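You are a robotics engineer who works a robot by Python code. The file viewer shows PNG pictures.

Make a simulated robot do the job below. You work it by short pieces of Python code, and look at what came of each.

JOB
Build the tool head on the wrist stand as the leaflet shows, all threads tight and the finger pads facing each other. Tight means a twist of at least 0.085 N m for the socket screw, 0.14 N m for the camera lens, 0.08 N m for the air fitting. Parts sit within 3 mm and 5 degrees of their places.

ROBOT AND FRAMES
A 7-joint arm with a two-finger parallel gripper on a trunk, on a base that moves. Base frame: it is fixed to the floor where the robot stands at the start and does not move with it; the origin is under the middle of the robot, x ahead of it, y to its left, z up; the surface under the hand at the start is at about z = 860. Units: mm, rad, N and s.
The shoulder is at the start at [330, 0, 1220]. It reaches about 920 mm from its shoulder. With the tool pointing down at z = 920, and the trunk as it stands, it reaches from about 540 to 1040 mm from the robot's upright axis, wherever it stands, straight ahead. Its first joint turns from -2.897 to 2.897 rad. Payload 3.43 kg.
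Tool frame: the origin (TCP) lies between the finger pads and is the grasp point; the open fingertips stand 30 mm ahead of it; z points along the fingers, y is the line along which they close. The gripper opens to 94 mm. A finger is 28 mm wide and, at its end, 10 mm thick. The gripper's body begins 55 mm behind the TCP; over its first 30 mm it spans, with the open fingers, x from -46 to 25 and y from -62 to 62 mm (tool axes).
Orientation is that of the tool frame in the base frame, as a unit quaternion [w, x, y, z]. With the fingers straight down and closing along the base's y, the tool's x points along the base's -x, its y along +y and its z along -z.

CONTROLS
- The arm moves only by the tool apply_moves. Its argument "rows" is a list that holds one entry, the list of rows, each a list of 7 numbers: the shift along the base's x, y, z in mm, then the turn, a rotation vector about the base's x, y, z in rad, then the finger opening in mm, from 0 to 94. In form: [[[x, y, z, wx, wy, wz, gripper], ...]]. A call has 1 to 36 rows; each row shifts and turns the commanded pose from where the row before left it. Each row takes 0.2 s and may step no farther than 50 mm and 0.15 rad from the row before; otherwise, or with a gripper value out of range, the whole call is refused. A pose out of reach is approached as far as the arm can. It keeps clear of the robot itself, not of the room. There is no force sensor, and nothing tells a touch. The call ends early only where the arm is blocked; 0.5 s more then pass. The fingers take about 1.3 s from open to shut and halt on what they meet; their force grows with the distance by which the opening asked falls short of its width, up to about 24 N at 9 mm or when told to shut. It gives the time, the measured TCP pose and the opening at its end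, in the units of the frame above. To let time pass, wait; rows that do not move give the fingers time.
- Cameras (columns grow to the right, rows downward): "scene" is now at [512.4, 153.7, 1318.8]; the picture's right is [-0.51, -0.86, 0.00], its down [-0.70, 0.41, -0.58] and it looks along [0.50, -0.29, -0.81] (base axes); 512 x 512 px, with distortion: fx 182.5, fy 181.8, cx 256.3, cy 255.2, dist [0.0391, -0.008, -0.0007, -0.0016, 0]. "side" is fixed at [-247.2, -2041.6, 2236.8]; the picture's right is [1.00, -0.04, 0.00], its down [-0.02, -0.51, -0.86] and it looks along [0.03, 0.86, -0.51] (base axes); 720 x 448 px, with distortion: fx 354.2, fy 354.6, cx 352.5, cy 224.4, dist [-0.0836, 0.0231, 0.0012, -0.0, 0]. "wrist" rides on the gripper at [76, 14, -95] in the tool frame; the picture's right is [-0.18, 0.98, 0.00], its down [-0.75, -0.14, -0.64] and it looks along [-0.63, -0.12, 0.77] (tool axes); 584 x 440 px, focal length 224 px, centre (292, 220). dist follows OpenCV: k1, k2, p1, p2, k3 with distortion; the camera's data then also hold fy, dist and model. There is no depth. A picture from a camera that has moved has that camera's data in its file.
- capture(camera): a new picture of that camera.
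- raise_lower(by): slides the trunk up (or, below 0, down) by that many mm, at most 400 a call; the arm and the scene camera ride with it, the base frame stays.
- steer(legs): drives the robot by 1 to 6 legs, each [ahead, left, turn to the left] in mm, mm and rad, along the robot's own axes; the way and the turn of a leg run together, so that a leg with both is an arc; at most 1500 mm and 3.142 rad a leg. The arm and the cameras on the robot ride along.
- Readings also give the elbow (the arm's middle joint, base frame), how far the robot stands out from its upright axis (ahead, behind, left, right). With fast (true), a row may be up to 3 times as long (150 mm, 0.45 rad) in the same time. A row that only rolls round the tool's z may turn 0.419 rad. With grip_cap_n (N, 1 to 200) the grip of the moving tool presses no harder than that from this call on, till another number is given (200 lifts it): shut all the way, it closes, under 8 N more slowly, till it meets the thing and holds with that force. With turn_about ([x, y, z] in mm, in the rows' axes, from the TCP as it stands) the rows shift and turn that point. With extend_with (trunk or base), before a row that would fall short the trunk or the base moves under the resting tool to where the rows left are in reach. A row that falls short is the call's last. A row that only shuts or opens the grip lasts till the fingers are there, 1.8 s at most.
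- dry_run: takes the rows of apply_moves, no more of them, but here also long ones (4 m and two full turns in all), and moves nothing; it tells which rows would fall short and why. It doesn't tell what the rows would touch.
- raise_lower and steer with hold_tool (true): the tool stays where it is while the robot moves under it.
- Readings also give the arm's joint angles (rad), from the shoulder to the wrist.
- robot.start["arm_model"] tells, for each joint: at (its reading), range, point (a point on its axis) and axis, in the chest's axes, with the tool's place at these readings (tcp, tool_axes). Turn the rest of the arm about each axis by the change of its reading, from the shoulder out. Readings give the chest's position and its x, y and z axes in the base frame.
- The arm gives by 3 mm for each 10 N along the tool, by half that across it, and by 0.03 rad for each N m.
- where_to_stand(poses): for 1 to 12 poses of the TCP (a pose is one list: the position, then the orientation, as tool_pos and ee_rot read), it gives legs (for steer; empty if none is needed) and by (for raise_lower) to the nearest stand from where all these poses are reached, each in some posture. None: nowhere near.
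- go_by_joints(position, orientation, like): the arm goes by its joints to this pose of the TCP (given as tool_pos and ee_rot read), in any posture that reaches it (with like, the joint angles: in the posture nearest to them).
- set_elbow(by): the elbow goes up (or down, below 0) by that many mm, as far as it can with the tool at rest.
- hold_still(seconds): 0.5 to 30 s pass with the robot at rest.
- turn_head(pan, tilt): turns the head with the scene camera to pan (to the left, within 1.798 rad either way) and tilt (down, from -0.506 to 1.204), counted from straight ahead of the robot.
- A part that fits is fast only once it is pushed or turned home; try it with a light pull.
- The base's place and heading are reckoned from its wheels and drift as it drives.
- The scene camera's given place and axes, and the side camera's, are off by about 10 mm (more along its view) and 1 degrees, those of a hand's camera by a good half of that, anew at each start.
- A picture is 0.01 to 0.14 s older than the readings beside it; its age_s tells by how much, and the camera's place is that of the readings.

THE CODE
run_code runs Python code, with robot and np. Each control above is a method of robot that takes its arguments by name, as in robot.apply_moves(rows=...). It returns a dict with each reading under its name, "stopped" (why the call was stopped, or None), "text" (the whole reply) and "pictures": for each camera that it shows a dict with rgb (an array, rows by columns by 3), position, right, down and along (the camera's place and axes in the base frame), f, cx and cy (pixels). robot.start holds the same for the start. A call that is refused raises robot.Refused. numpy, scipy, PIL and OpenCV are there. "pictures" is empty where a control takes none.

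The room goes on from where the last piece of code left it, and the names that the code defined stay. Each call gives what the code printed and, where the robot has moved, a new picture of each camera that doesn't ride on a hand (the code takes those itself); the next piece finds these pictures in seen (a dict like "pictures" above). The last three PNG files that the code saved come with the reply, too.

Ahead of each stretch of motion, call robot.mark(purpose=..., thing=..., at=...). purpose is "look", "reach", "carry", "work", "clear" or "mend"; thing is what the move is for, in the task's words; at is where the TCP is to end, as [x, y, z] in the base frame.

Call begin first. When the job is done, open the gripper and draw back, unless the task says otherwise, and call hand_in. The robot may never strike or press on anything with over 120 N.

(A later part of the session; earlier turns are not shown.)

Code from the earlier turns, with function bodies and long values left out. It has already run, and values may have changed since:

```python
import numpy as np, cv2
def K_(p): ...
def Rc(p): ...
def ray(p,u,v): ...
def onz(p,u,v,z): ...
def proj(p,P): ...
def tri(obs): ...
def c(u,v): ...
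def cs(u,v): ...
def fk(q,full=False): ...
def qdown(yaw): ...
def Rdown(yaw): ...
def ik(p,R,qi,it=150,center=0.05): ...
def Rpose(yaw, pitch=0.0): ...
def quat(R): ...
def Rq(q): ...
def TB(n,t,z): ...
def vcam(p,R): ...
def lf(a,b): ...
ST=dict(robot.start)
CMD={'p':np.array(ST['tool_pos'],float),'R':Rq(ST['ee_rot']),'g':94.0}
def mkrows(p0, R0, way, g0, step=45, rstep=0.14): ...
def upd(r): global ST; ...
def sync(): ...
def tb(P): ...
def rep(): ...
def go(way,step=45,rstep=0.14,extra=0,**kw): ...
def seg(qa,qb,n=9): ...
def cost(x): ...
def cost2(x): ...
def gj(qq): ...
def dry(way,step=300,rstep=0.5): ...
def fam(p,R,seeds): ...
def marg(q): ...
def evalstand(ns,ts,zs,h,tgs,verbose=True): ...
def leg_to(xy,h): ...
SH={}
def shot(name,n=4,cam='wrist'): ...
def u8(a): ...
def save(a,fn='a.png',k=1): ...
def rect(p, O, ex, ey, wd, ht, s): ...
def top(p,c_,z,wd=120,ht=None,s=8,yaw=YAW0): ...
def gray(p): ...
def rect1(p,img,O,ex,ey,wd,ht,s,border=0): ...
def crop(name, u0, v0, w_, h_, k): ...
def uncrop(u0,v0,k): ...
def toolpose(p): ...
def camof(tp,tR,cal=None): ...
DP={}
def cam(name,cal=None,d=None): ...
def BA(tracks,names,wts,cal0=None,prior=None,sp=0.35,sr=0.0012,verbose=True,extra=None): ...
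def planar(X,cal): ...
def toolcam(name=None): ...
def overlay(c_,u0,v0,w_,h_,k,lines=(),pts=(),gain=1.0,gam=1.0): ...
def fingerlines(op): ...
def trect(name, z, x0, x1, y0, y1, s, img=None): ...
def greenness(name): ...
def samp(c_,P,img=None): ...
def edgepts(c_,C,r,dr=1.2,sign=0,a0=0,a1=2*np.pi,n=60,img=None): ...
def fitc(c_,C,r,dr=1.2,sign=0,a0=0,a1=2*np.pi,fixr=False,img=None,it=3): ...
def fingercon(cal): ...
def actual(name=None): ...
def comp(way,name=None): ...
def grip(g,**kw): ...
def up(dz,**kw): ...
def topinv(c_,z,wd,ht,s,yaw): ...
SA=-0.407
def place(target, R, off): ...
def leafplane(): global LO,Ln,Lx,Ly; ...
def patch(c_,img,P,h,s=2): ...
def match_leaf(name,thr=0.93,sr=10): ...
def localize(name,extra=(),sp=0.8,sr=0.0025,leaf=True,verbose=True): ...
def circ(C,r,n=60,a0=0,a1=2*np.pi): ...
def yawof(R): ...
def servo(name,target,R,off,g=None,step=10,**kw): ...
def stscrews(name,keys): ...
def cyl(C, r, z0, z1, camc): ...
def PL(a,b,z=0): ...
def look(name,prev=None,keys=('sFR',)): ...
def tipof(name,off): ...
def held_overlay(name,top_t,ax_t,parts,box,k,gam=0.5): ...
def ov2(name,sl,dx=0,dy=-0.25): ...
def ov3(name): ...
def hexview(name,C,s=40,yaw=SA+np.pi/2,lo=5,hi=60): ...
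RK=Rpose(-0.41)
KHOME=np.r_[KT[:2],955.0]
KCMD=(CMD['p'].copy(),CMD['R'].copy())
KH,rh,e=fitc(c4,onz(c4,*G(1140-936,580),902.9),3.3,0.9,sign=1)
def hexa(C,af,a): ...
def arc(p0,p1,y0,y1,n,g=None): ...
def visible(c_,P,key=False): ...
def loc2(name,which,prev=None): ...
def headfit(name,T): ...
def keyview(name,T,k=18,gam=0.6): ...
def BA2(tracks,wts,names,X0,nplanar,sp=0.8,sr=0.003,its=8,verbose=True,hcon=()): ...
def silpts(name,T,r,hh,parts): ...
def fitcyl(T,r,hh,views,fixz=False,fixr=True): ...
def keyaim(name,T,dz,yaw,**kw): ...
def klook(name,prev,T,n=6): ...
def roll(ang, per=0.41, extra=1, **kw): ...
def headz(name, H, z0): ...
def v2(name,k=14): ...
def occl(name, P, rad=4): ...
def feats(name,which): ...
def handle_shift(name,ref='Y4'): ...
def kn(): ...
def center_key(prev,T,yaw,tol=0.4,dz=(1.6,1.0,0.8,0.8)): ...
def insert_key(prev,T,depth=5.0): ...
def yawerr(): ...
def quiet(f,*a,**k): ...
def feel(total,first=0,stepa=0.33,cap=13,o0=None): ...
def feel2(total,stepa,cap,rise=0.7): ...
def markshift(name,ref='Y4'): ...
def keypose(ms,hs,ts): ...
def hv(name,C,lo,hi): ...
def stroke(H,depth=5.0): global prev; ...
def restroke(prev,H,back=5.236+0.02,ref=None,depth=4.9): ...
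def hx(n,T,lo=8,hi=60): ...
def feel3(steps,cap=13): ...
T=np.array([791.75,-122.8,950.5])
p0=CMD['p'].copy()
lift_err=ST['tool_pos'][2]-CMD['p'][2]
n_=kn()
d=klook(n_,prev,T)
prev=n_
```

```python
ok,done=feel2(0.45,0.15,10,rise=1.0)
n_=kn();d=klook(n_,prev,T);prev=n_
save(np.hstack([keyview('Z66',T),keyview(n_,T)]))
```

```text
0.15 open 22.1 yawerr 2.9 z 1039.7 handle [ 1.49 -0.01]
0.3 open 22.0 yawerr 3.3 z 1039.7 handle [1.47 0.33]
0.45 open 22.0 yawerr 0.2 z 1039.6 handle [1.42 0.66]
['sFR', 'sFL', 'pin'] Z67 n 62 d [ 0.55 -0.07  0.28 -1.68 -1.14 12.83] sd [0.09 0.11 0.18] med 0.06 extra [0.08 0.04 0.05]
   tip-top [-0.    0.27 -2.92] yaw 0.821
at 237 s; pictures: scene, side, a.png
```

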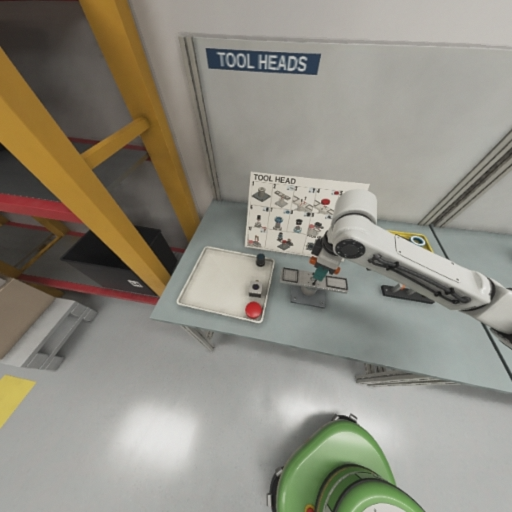

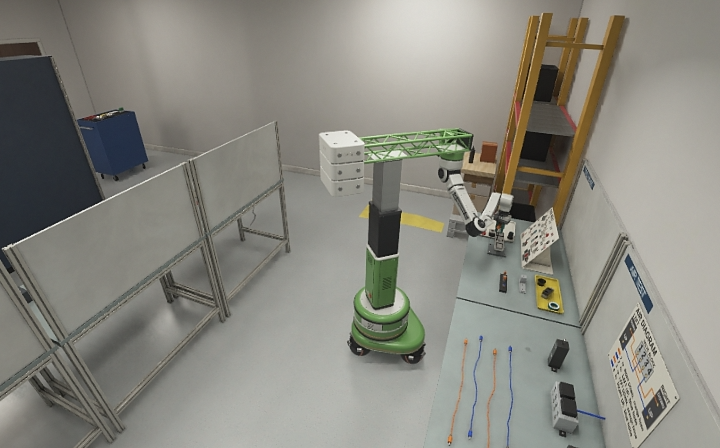

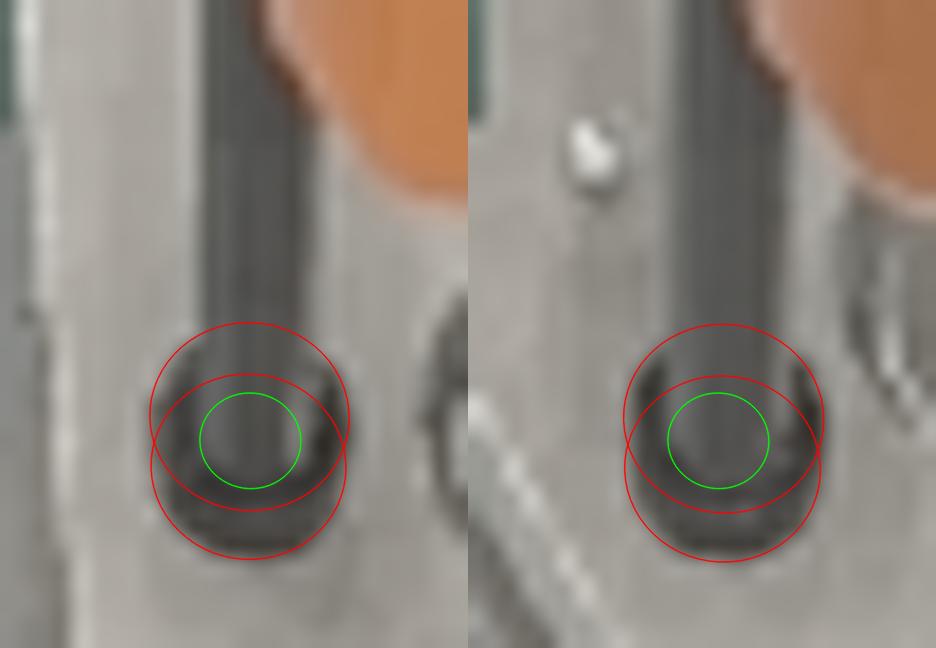

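```python
ok,done=feel2(1.2,0.12,10,rise=1.0)
print(ok,done)
n_=kn();d=klook(n_,prev,T);prev=n_
save(np.hstack([keyview('Z67',T),keyview(n_,T)]))
save(SH[n_]['rgb'][::-1,::-1],'b.png',1.5)
```

```text
0.12 open 22.0 yawerr 6.2 z 1039.6 handle [1.39 0.91]
0.24 open 22.0 yawerr 1.6 z 1039.6 handle [1.29 1.1 ]
0.36 open 22.0 yawerr -0.1 z 1039.6 handle [1.19 1.19]
0.48 open 22.0 yawerr -0.2 z 1039.6 handle [1.14 1.42]
0.6 open 22.0 yawerr 8.6 z 1039.6 handle [1.11 1.44]
0.72 open 22.1 yawerr 2.2 z 1039.5 handle [1.04 1.65]
0.84 open 22.3 yawerr 6.1 z 1039.5 handle [1.35 2.11]
0.96 open 23.0 yawerr 2.0 z 1039.5 handle [1.43 3.  ]
1.08 open 22.9 yawerr 1.3 z 1039.5 handle [1.33 3.63]
1.2 open 23.7 yawerr 5.9 z 1038.6 handle [1.79 4.28]
True 1.2000000000000002
['sFR', 'sFL'] Z68 n 52 d [ 0.61 -0.08  0.8   0.34  1.53 14.41] sd [0.11 0.14 0.24] med 0.07 extra [0.04 0.09]
   tip-top [ 0.79 -0.12 -3.07] yaw 5.915
at 243 s; pictures: scene, side, a.png, b.png
```

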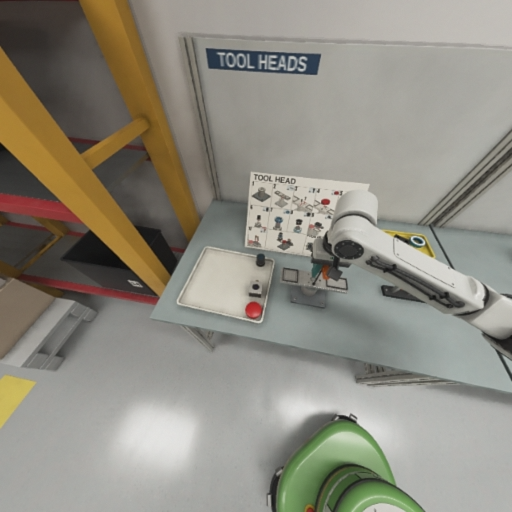

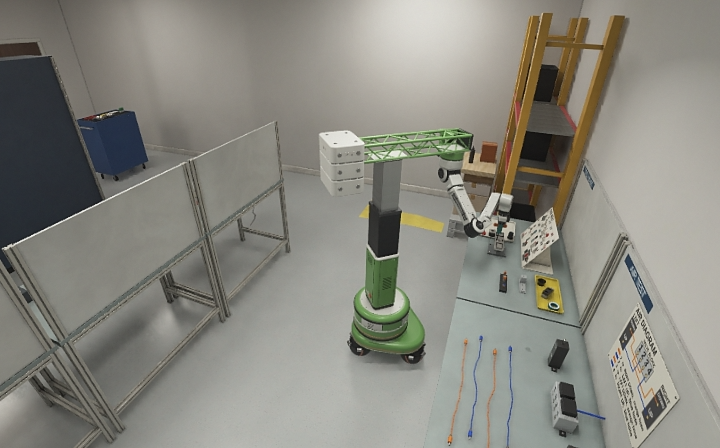

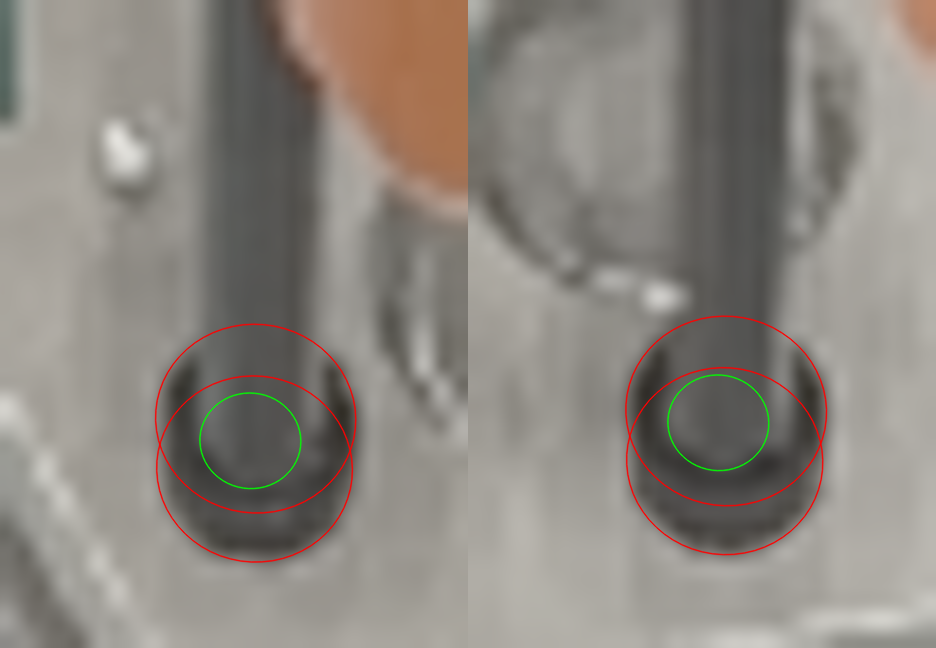

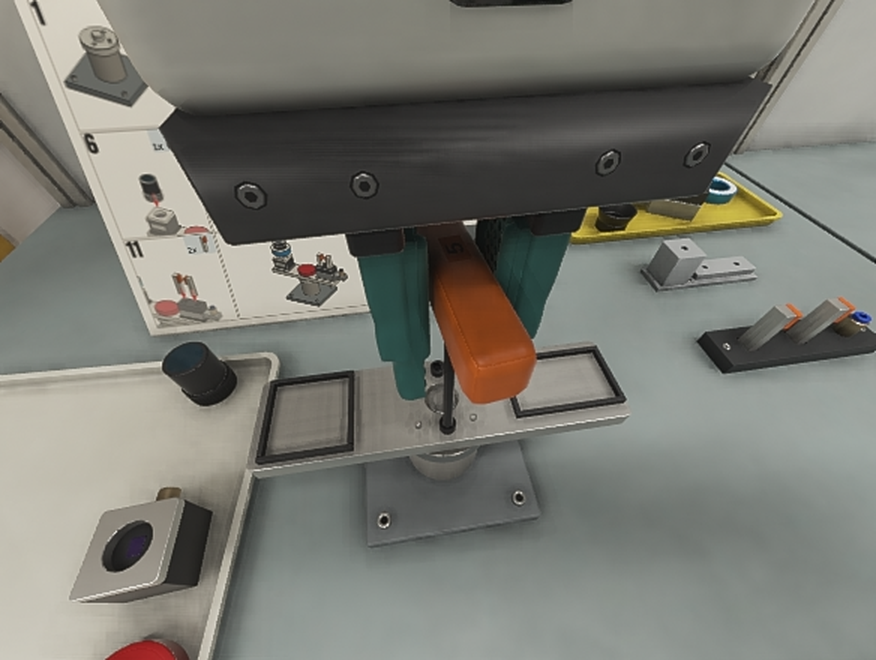

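```python
roll(-0.13,extra=1,grip_cap_n=10)
shot('tmp',n=2);print(handle_shift('tmp'),ST['opening'])
```

```text
t 243.5 tcp [ 790.1 -123.  1038.6] err [-0.88 -1.46 -0.65] rerr(mrad) [ 1.25 -3.02 -6.68] open 22.2 q [-1.55 -0.91  1.37  2.27  0.94 -1.84  1.23] stopped None
[3.03 1.61] 22.2
at 243 s; pictures: scene, side
```

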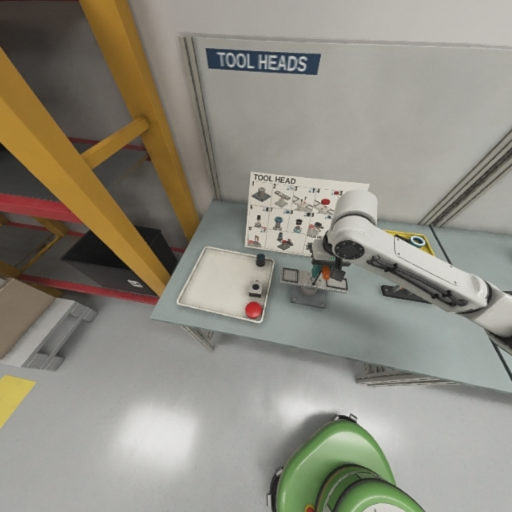

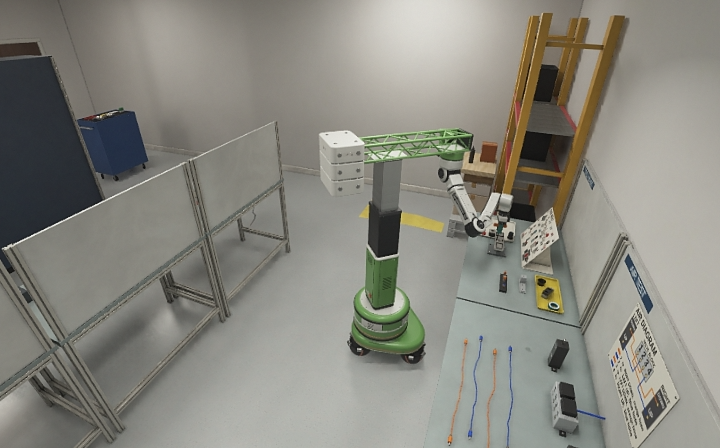

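```python
roll(-0.07,extra=1,grip_cap_n=10)
shot('tmp',n=2);print(handle_shift('tmp'),ST['opening'])
```

```text
t 243.9 tcp [ 790.2 -123.1 1038.2] err [-0.78 -1.56 -1.05] rerr(mrad) [-0.65 -2.62 -8.2 ] open 22.2 q [-1.55 -0.93  1.36  2.27  0.94 -1.83  1.17] stopped None
[3.04 1.46] 22.2
at 244 s; pictures: scene, side
```

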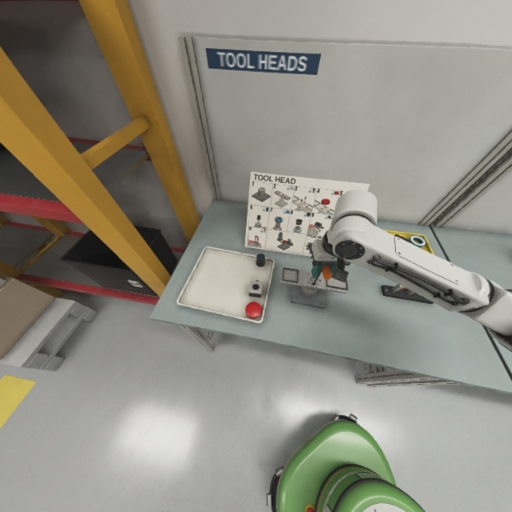

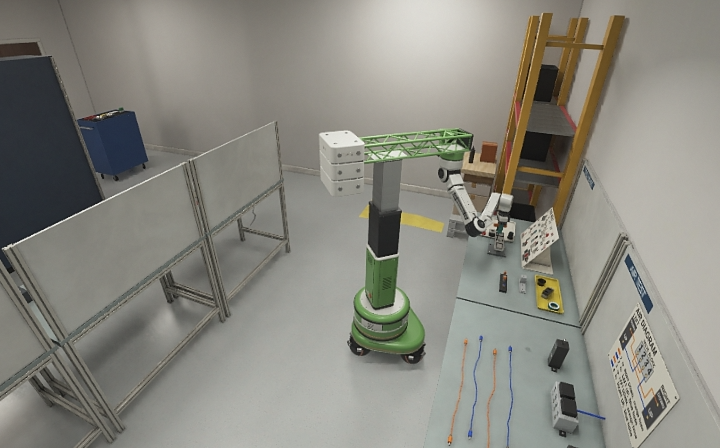

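```python
robot.mark(purpose='carry',thing='hex key',at=[840.7,-461,955.4])
go([(CMD['p']+[0,0,1.5],None,None),(CMD['p']+[0,0,12],None,None)],step=6,extra=2,grip_cap_n=200)
n_=kn();d=klook(n_,prev,T);prev=n_
print(handle_shift(n_))
save(np.hstack([keyview('Z68',T),keyview(n_,T+[0,0,3])]))
save(np.hstack([crop('Y4',250,140,130,180,4),crop(n_,250,140,130,180,4)]),'b.png')
```

```text
t 245.0 tcp [ 792.4 -122.4 1049.9] err [ 1.42 -0.86 -1.35] rerr(mrad) [ 1.34 -2.82 -6.21] open 21.7 q [-1.56 -0.93  1.39  2.29  0.97 -1.85  1.18] stopped None
['sFR', 'sFL'] Z69 n 31 d [-0.28  0.16 -0.05 -0.01  2.58 -0.78] sd [0.21 0.19 0.3 ] med 0.08 extra [0.14 0.21]
   tip-top [0.89 0.09 7.85] yaw 6.085
[3.07 0.86]
at 245 s; pictures: scene, side, a.png, b.png
```

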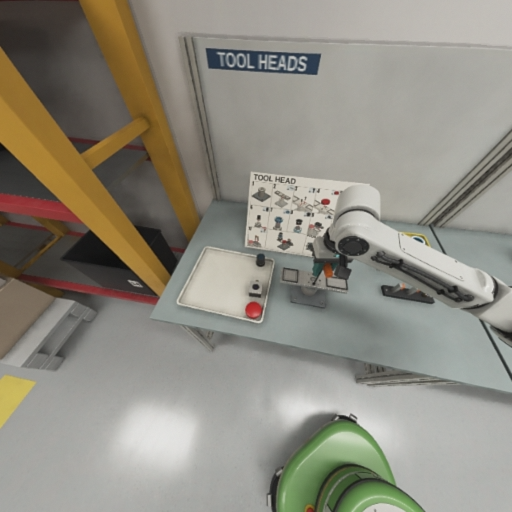

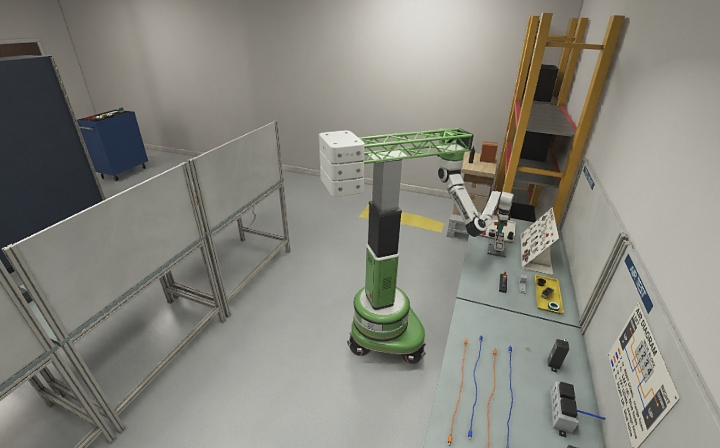

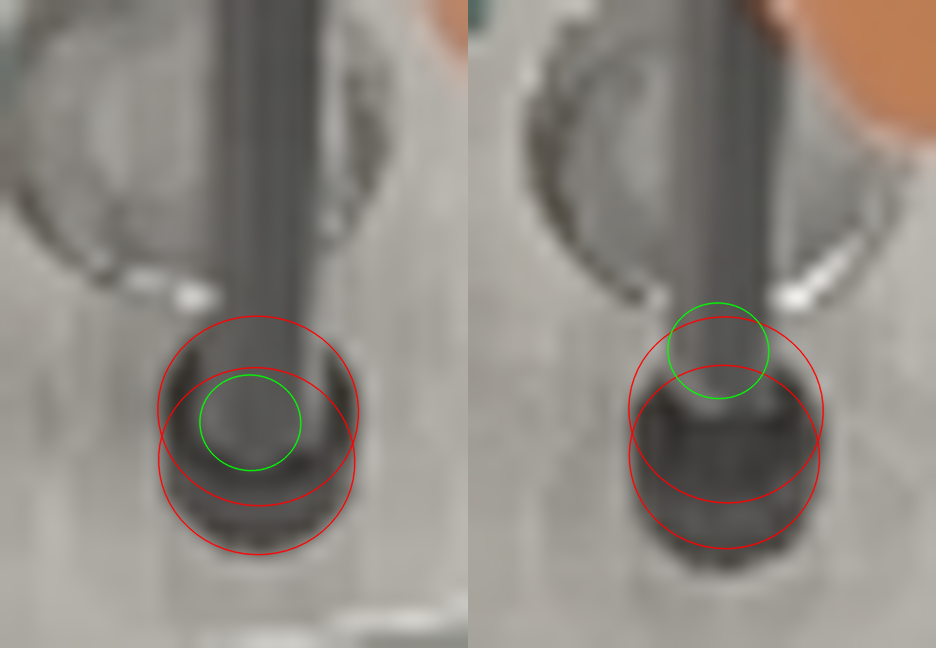

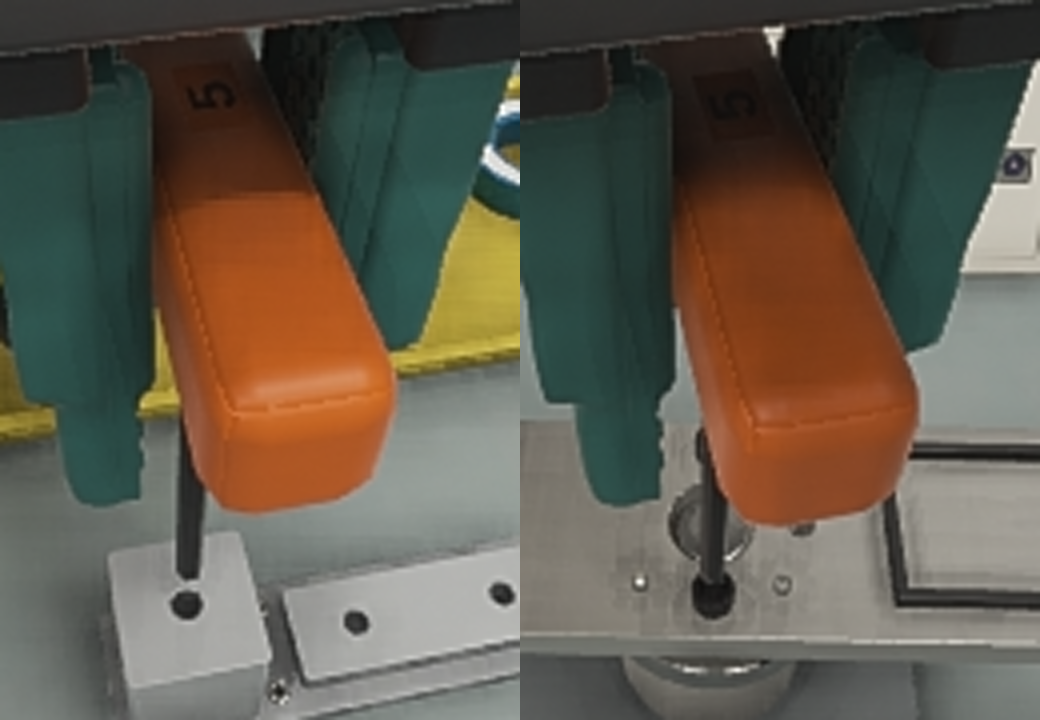

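```python
print(KH,KHOME,KCMD if 'KCMD' in globals() else None)
for n in ['Y1','Y2','Y3','Y4']: print(n,cam(n)['tp'],DP.get(n))
way=[(CMD['p']+[3,-25,16],Rpose(-0.22),None),(np.array([825,-350,1066.]),Rpose(-0.37),None),(np.array([838,-448,1045.]),RK,None),(np.array([839.6,-459.6,1018.]),RK,None)]
dry(way)
```

```text
[ 841.02 -461.78  902.9 ] [ 840.78 -461.91  955.  ] (array([ 839.67, -460.52,  954.86]), array([[-0.92,  0.4 ,  0.  ],
       [ 0.4 ,  0.92, -0.  ],
       [-0.  , -0.  , -1.  ]]))
Y1 [ 842.22 -460.08 1026.85] [-0.38  0.69 -0.23  0.    0.   -0.  ]
Y2 [ 840.36 -462.14  953.75] [-0.99 -0.82 -0.24  0.    0.    0.  ]
Y3 [ 839.65 -461.88  954.71] [-0.99 -0.82 -0.24  0.    0.    0.  ]
Y4 [ 841.55 -461.71 1009.93] [ 0.05 -0.43  0.59  0.   -0.    0.  ]
4 every row is in reach
at 245 s; pictures: scene, side
```

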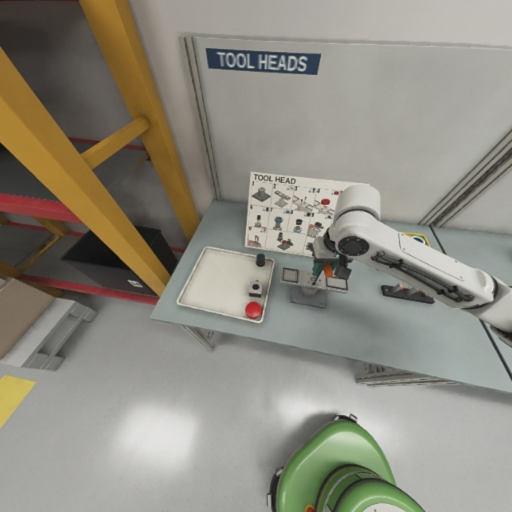

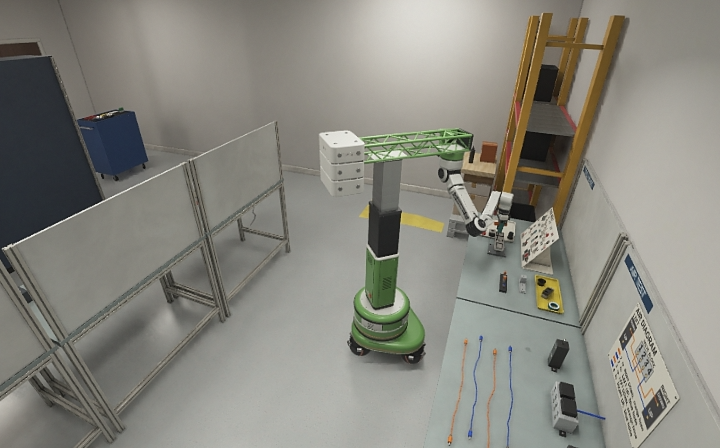

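```python
offK=np.array([0.7,0.1,92.3])
tgt=place(KH+[0,0,8],RK,offK)-[1.1,-1.2,-0.5]
way=[(CMD['p']+[3,-25,16],Rpose(-0.22),None),(np.array([825,-350,1066.]),Rpose(-0.37),None),(np.array([838,-448,1045.]),RK,None),(tgt+[0,0,18],RK,None),(tgt,RK,None)]
go(way,extra=2)
shot('Y5',6)
c_=cam('Y5')
print(tipof('Y5',offK)-KH)
u=np.array([583,439])-proj(c_,KH)[0];u0,v0=int(u[0]-20),int(u[1]-30)
a=overlay(c_,u0,v0,40,45,12,[circ(KH,3.4),(circ(tipof('Y5',offK),2.6),(0,255,0))])
c4=cam('Y4');u=np.array([583,439])-proj(c4,KH)[0];u0,v0=int(u[0]-20),int(u[1]-30)
b=overlay(c4,u0,v0,40,45,12,[circ(KH,3.4),(circ(tipof('Y4',[-0.4,-0.15,91.3]),2.6),(0,255,0))])
save(np.hstack([b,a]));save(SH['Y5']['rgb'][::-1,::-1],'b.png',1.6)
```

```text
t 247.7 tcp [ 840.6 -464.7 1003.3] err [ 0.07 -3.75 -0.4 ] rerr(mrad) [ 7.83 -1.63 -2.83] open 21.7 q [-1.46 -0.99  1.73  1.44  0.99 -1.62  0.41] stopped None
[-0.62 -1.7   8.16]
at 248 s; pictures: scene, side, a.png, b.png
```

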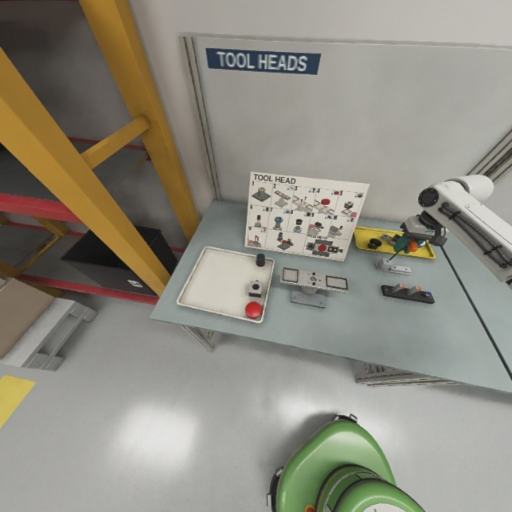

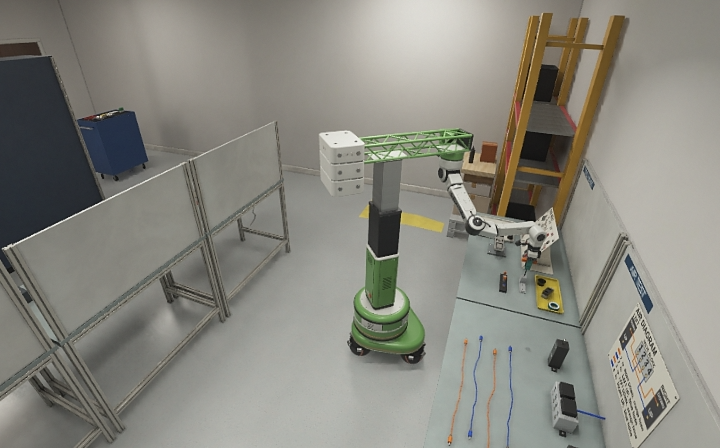

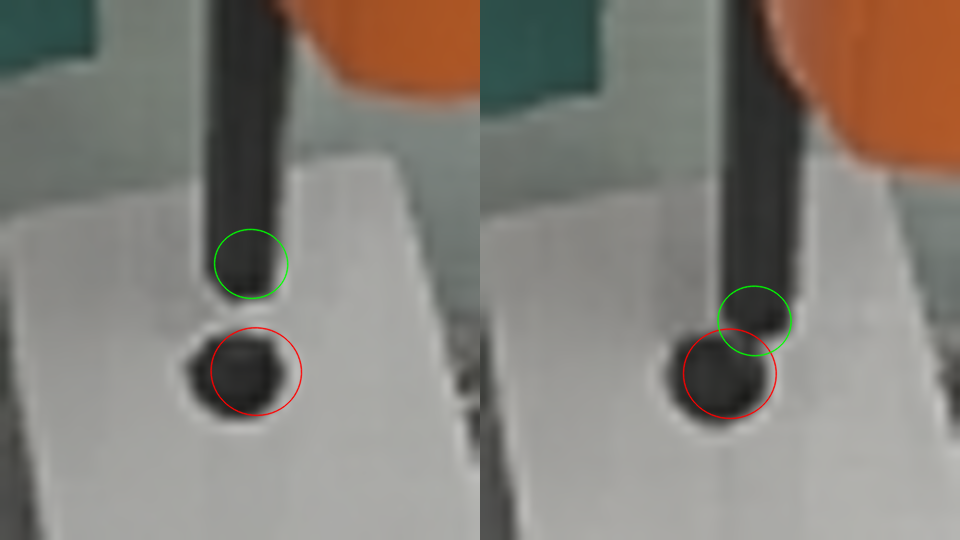

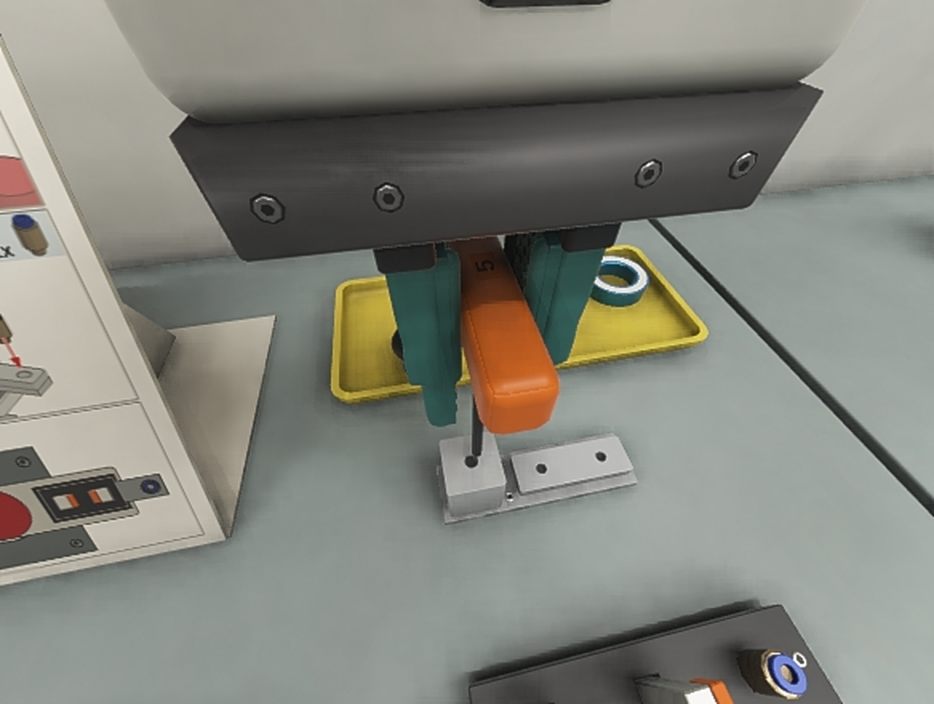

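```python
a=crop('Y4',280,265,36,36,13);b=crop('Y5',280,265,36,36,13)
def grid(a,k,u0,v0,st=5):
    a=u8(a).copy()
    for i in range(0,a.shape[1]//k):
        if (u0+i)%st==0: cv2.line(a,(int((i+.5)*k),0),(int((i+.5)*k),a.shape[0]),(0,160,255),1);cv2.putText(a,str(u0+i),(int((i+.5)*k)+2,12),0,0.4,(255,0,0),1)
    for i in range(0,a.shape[0]//k):
        if (v0+i)%st==0: cv2.line(a,(0,int((i+.5)*k)),(a.shape[1],int((i+.5)*k)),(0,160,255),1);cv2.putText(a,str(v0+i),(2,int((i+.5)*k)-2),0,0.4,(255,0,0),1)
    return a
save(np.hstack([grid(a,13,280,265),grid(b,13,280,265)]))
C,r,e=fitc(cam('Y5'),KH+[0.2,0.9,0],3.5,1.5,1,a0=SA+0.3,a1=SA+4.9);print(C,r,e)
C4,r,e=fitc(cam('Y4'),KH+[0.2,1.4,0],3.5,1.5,1);print(C4,r,e)
for n in ['Y4','Y5']:
    g=SH[n]['rgb'][::-1,::-1].mean(2)
    print(n);print(np.round(g[278:290,292:303]).astype(int))
```

```text
[ 841.4  -460.95  902.9 ] 3.6761576390723567 0.03334154547372975
[ 841.59 -460.39  902.9 ] 3.43508966487912 0.06894970085382379
Y4
[[139 150  62  52  47  48  43  49 122 163 156]
 [137 148  59  53  47  47  44  54 125 163 157]
 [135 151  59  52  46  48  45  62 126 164 157]
 [138 150  59  52  47  47  42  65 138 165 161]
 [138 148  61  49  47  46  42  68 162 163 160]
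 [136 144 106  53  39  39  35  77 172 161 160]
 [136 139 151  95  46  54  60 101 170 161 161]
 [143 138 141 157 130 159 173 169 162 163 164]
 [142 138 142 155 163 167 165 162 160 162 165]
 [143 152 171 151 124 134 169 161 165 163 165]
 [156 167  75  57  56  57  64  88 166 165 165]
 [157  99  43  48  57  57  49  54 152 176 168]]
Y5
[[124 126 133  59  52  47  49  47  51 116 168]
 [121 123 134  59  52  47  50  48  50 113 166]
 [119 121 137  56  51  47  49  46  51 115 168]
 [124 126 137  55  51  46  48  47  58 121 169]
 [125 127 140  55  47  47  48  45  67 166 169]
 [125 127 142  68  47  46  43  35  65 167 167]
 [115 123 114 103  63  41  43  50  97 172 165]
 [ 66  51  47  56  73  55 102 143 168 165 163]
 [ 41  46  43  45  62  58 112 174 163 158 162]
 [ 45  52  46  45  51  54  77 174 162 158 161]
 [ 47  52  48  46  44  48  66 172 162 158 162]
 [ 45  51  47  48  41  36  76 177 164 159 161]]
at 248 s; pictures: a.png
```

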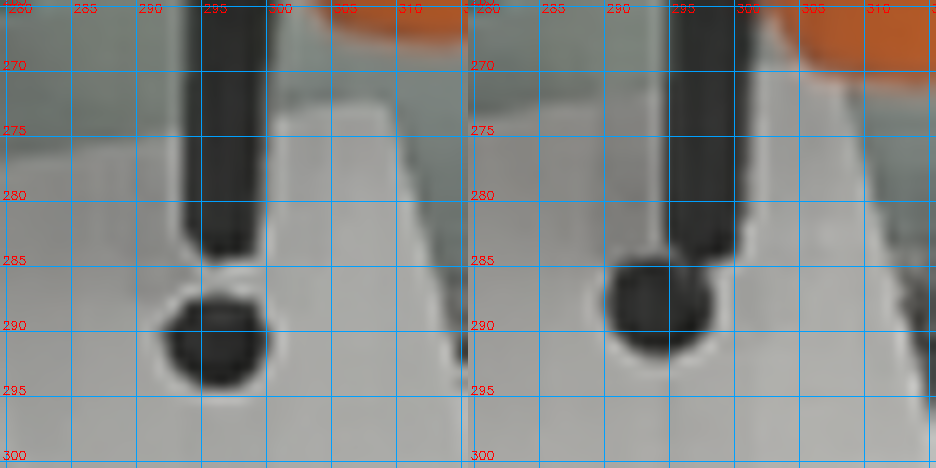

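```python
tc=toolcam()
offK=onz(tc,583-297.4,439-282.0,91.8);print(offK)
def keyhole(name,guess):
    c_=cam(name);C,r,e=fitc(c_,guess,3.5,1.5,1,a0=SA+0.7,a1=SA+5.3,fixr=True);d=tipof(name,offK)-C
    print('hole',C,e,'tip-hole',d)
    u=np.array([583,439])-proj(c_,C)[0];u0,v0=int(u[0]-20),int(u[1]-30)
    return C,d,overlay(c_,u0,v0,40,45,12,[circ(C,3.5),(circ(tipof(name,offK),2.6),(0,255,0))])
C,d,a=keyhole('Y5',C)
go([(CMD['p']+[-0.7*d[0],-0.7*d[1],-(d[2]-2.8)],None,None)],extra=2)
shot('Y6',6);C,d,b=keyhole('Y6',C);save(np.hstack([a,b]))
```

```text
[-0.15 -0.08 91.8 ]
hole [ 841.25 -460.84  902.9 ] 0.10521415287821118 tip-hole [-0.14 -3.14  8.66]
t 248.4 tcp [ 839.6 -461.8  997.5] err [-1.02 -3.05 -0.34] rerr(mrad) [ 7.83 -1.63 -2.83] open 21.7 q [-1.46 -0.99  1.72  1.44  0.98 -1.62  0.41] stopped None
hole [ 841.11 -460.58  902.9 ] 0.07924145328988286 tip-hole [-0.58 -0.37  2.37]
at 248 s; pictures: scene, side, a.png
```

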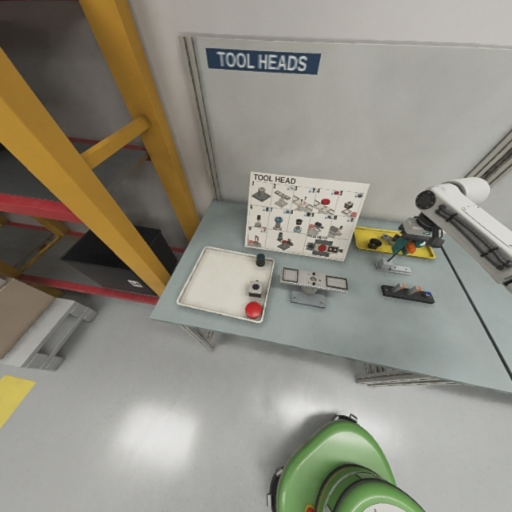

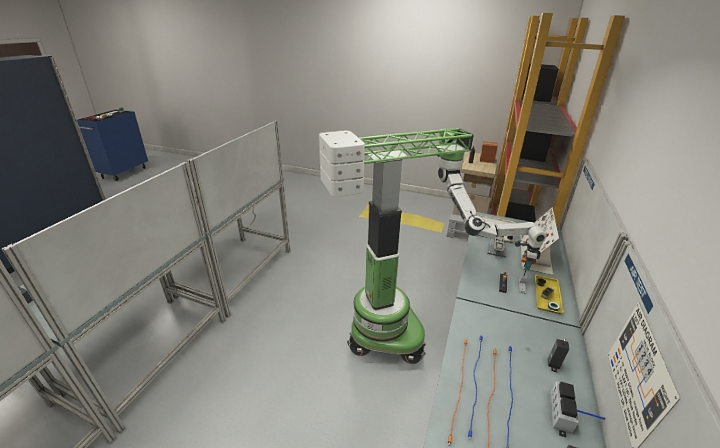

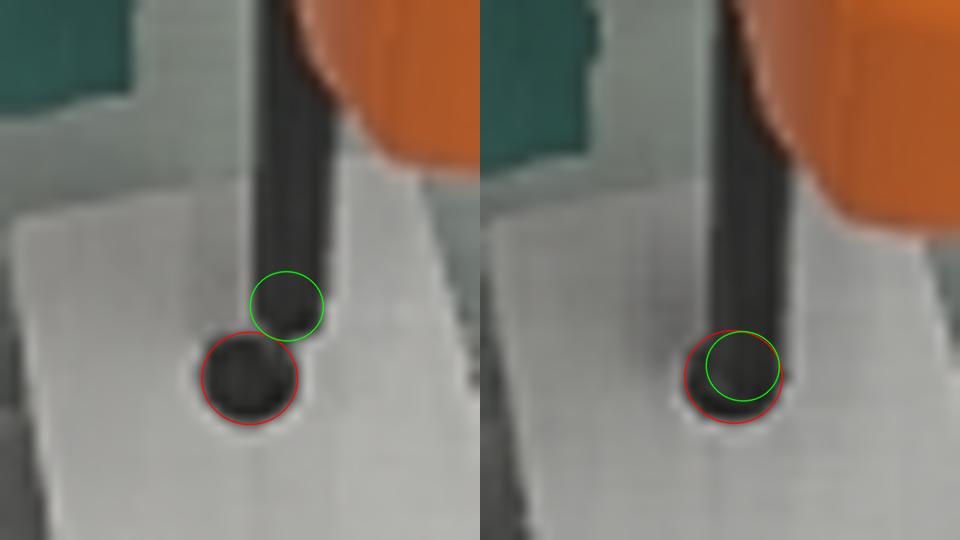

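```python
go([(CMD['p']+[0.55,0.6,-1.5],None,None),(CMD['p']+[0.55,0.6,-7],None,None)],extra=2,step=6)
shot('Y7',6);C,d,b=keyhole('Y7',C);save(b)
```

```text
t 249.3 tcp [ 841.8 -460.8  991. ] err [ 0.63 -2.65  0.16] rerr(mrad) [ 7.83 -1.63 -2.83] open 21.7 q [-1.47 -0.98  1.71  1.42  0.97 -1.6   0.41] stopped None
hole [ 841.98 -461.55  902.9 ] 0.05974400347916475 tip-hole [ 0.2   0.47 -4.05]
at 249 s; pictures: scene, side, a.png
```

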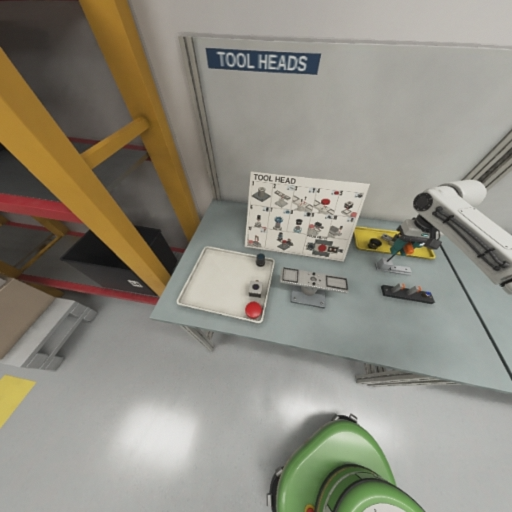

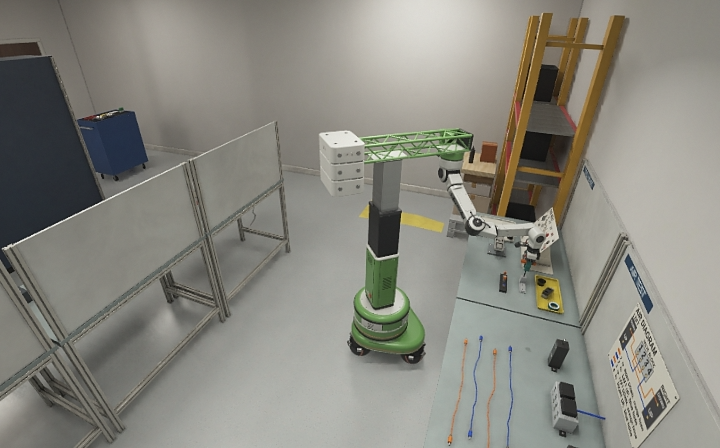

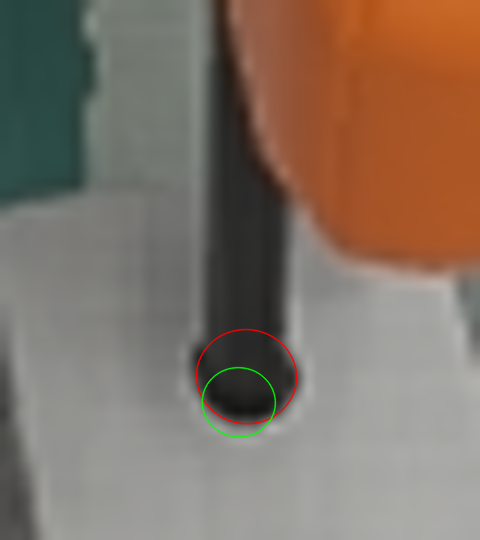

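```python
p0=CMD['p'].copy()
go([(np.array([p0[0]-0.4,p0[1]-0.6,975]),None,None),(np.array([p0[0]-0.6,p0[1]-1.0,956.0]),None,None)],extra=1,step=12)
shot('Y8',4);print(handle_shift('Y8'))
save(np.hstack([crop('Y3',230,140,150,220,3),crop('Y8',230,140,150,220,3)]))
```

```text
t 250.5 tcp [ 842.8 -460.6  954.9] err [ 2.23 -1.45 -1.1 ] rerr(mrad) [ 7.83 -1.63 -2.83] open 21.7 q [-1.49 -0.95  1.69  1.34  0.95 -1.53  0.38] stopped None
[3.22 1.26]
at 250 s; pictures: scene, side, a.png
```

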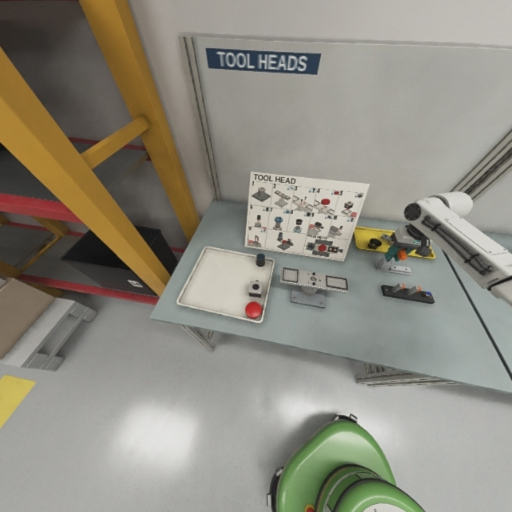

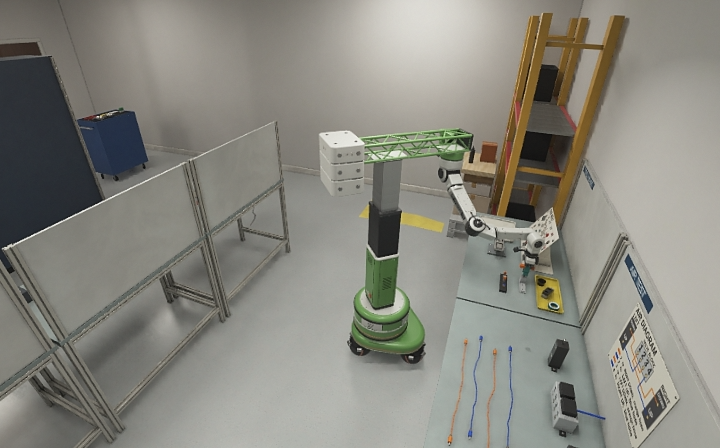

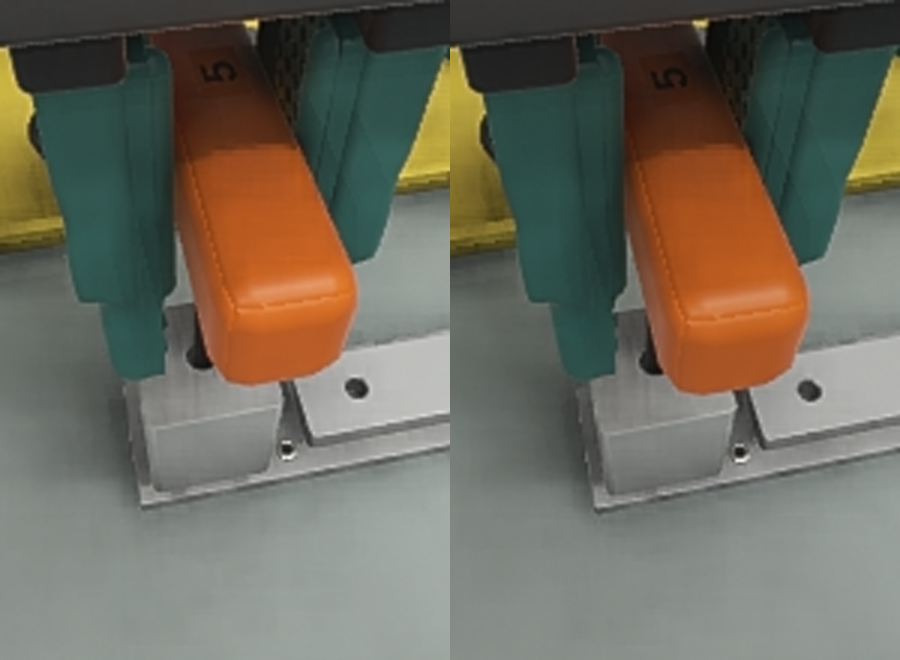

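```python
for n in ['L1','L3','S1','T1','T2','T3','T4','P1','P2','P3','P4','K1','Z1']:
    try:
        c_=cam(n);print(n,c_['tp'],round(yawof(c_['tR']),2),np.round(c_['tR'][:,2],2),SH[n].get('open'))
    except Exception as e: print(n,e)
save(SH['L1']['rgb'][::-1,::-1],'a.png',2);save(SH['L3']['rgb'][::-1,::-1],'b.png',2);save(SH['T1']['rgb'][::-1,::-1],'c.png',2)
```

```text
L1 [ 999.62 -155.42 1107.89] -0.43 [ 0.74 -0.34 -0.58] 93.8
L3 [ 932.38 -122.35 1008.91] -0.43 [ 0.55 -0.25 -0.8 ] 93.8
S1 [ 846.9  -160.31 1005.79] -0.43 [ 0.01 -0.   -1.  ] 93.8
T1 [ 875.77   11.98 1010.1 ] 0.94 [-0.01 -0.   -1.  ] 93.8
T2 [927.79 175.14 955.37] 2.27 [ 0. -0. -1.] 93.8
T3 [920.25 162.66 922.4 ] 2.24 [ 0. -0. -1.] 68.0
T4 [919.44 162.48 940.5 ] 2.24 [-0. -0. -1.] 56.3
P1 [ 811.51 -129.71  986.96] 1.17 [-0. -0. -1.] 56.3
P2 [ 810.43 -129.2   981.06] 1.16 [-0. -0. -1.] 56.3
P3 [ 809.69 -129.06  967.35] 1.16 [ 0.  0. -1.] 56.3
P4 [ 808.92 -127.2  1000.92] 1.16 [ 0.  0. -1.] 71.8
K1 [ 775.93 -530.55 1039.81] 1.17 [-0.  0. -1.] 39.9
Z1 [ 827.39 -139.62 1052.14] -2.83 [-0.  0. -1.] 21.7
at 250 s; pictures: a.png, b.png, c.png
```

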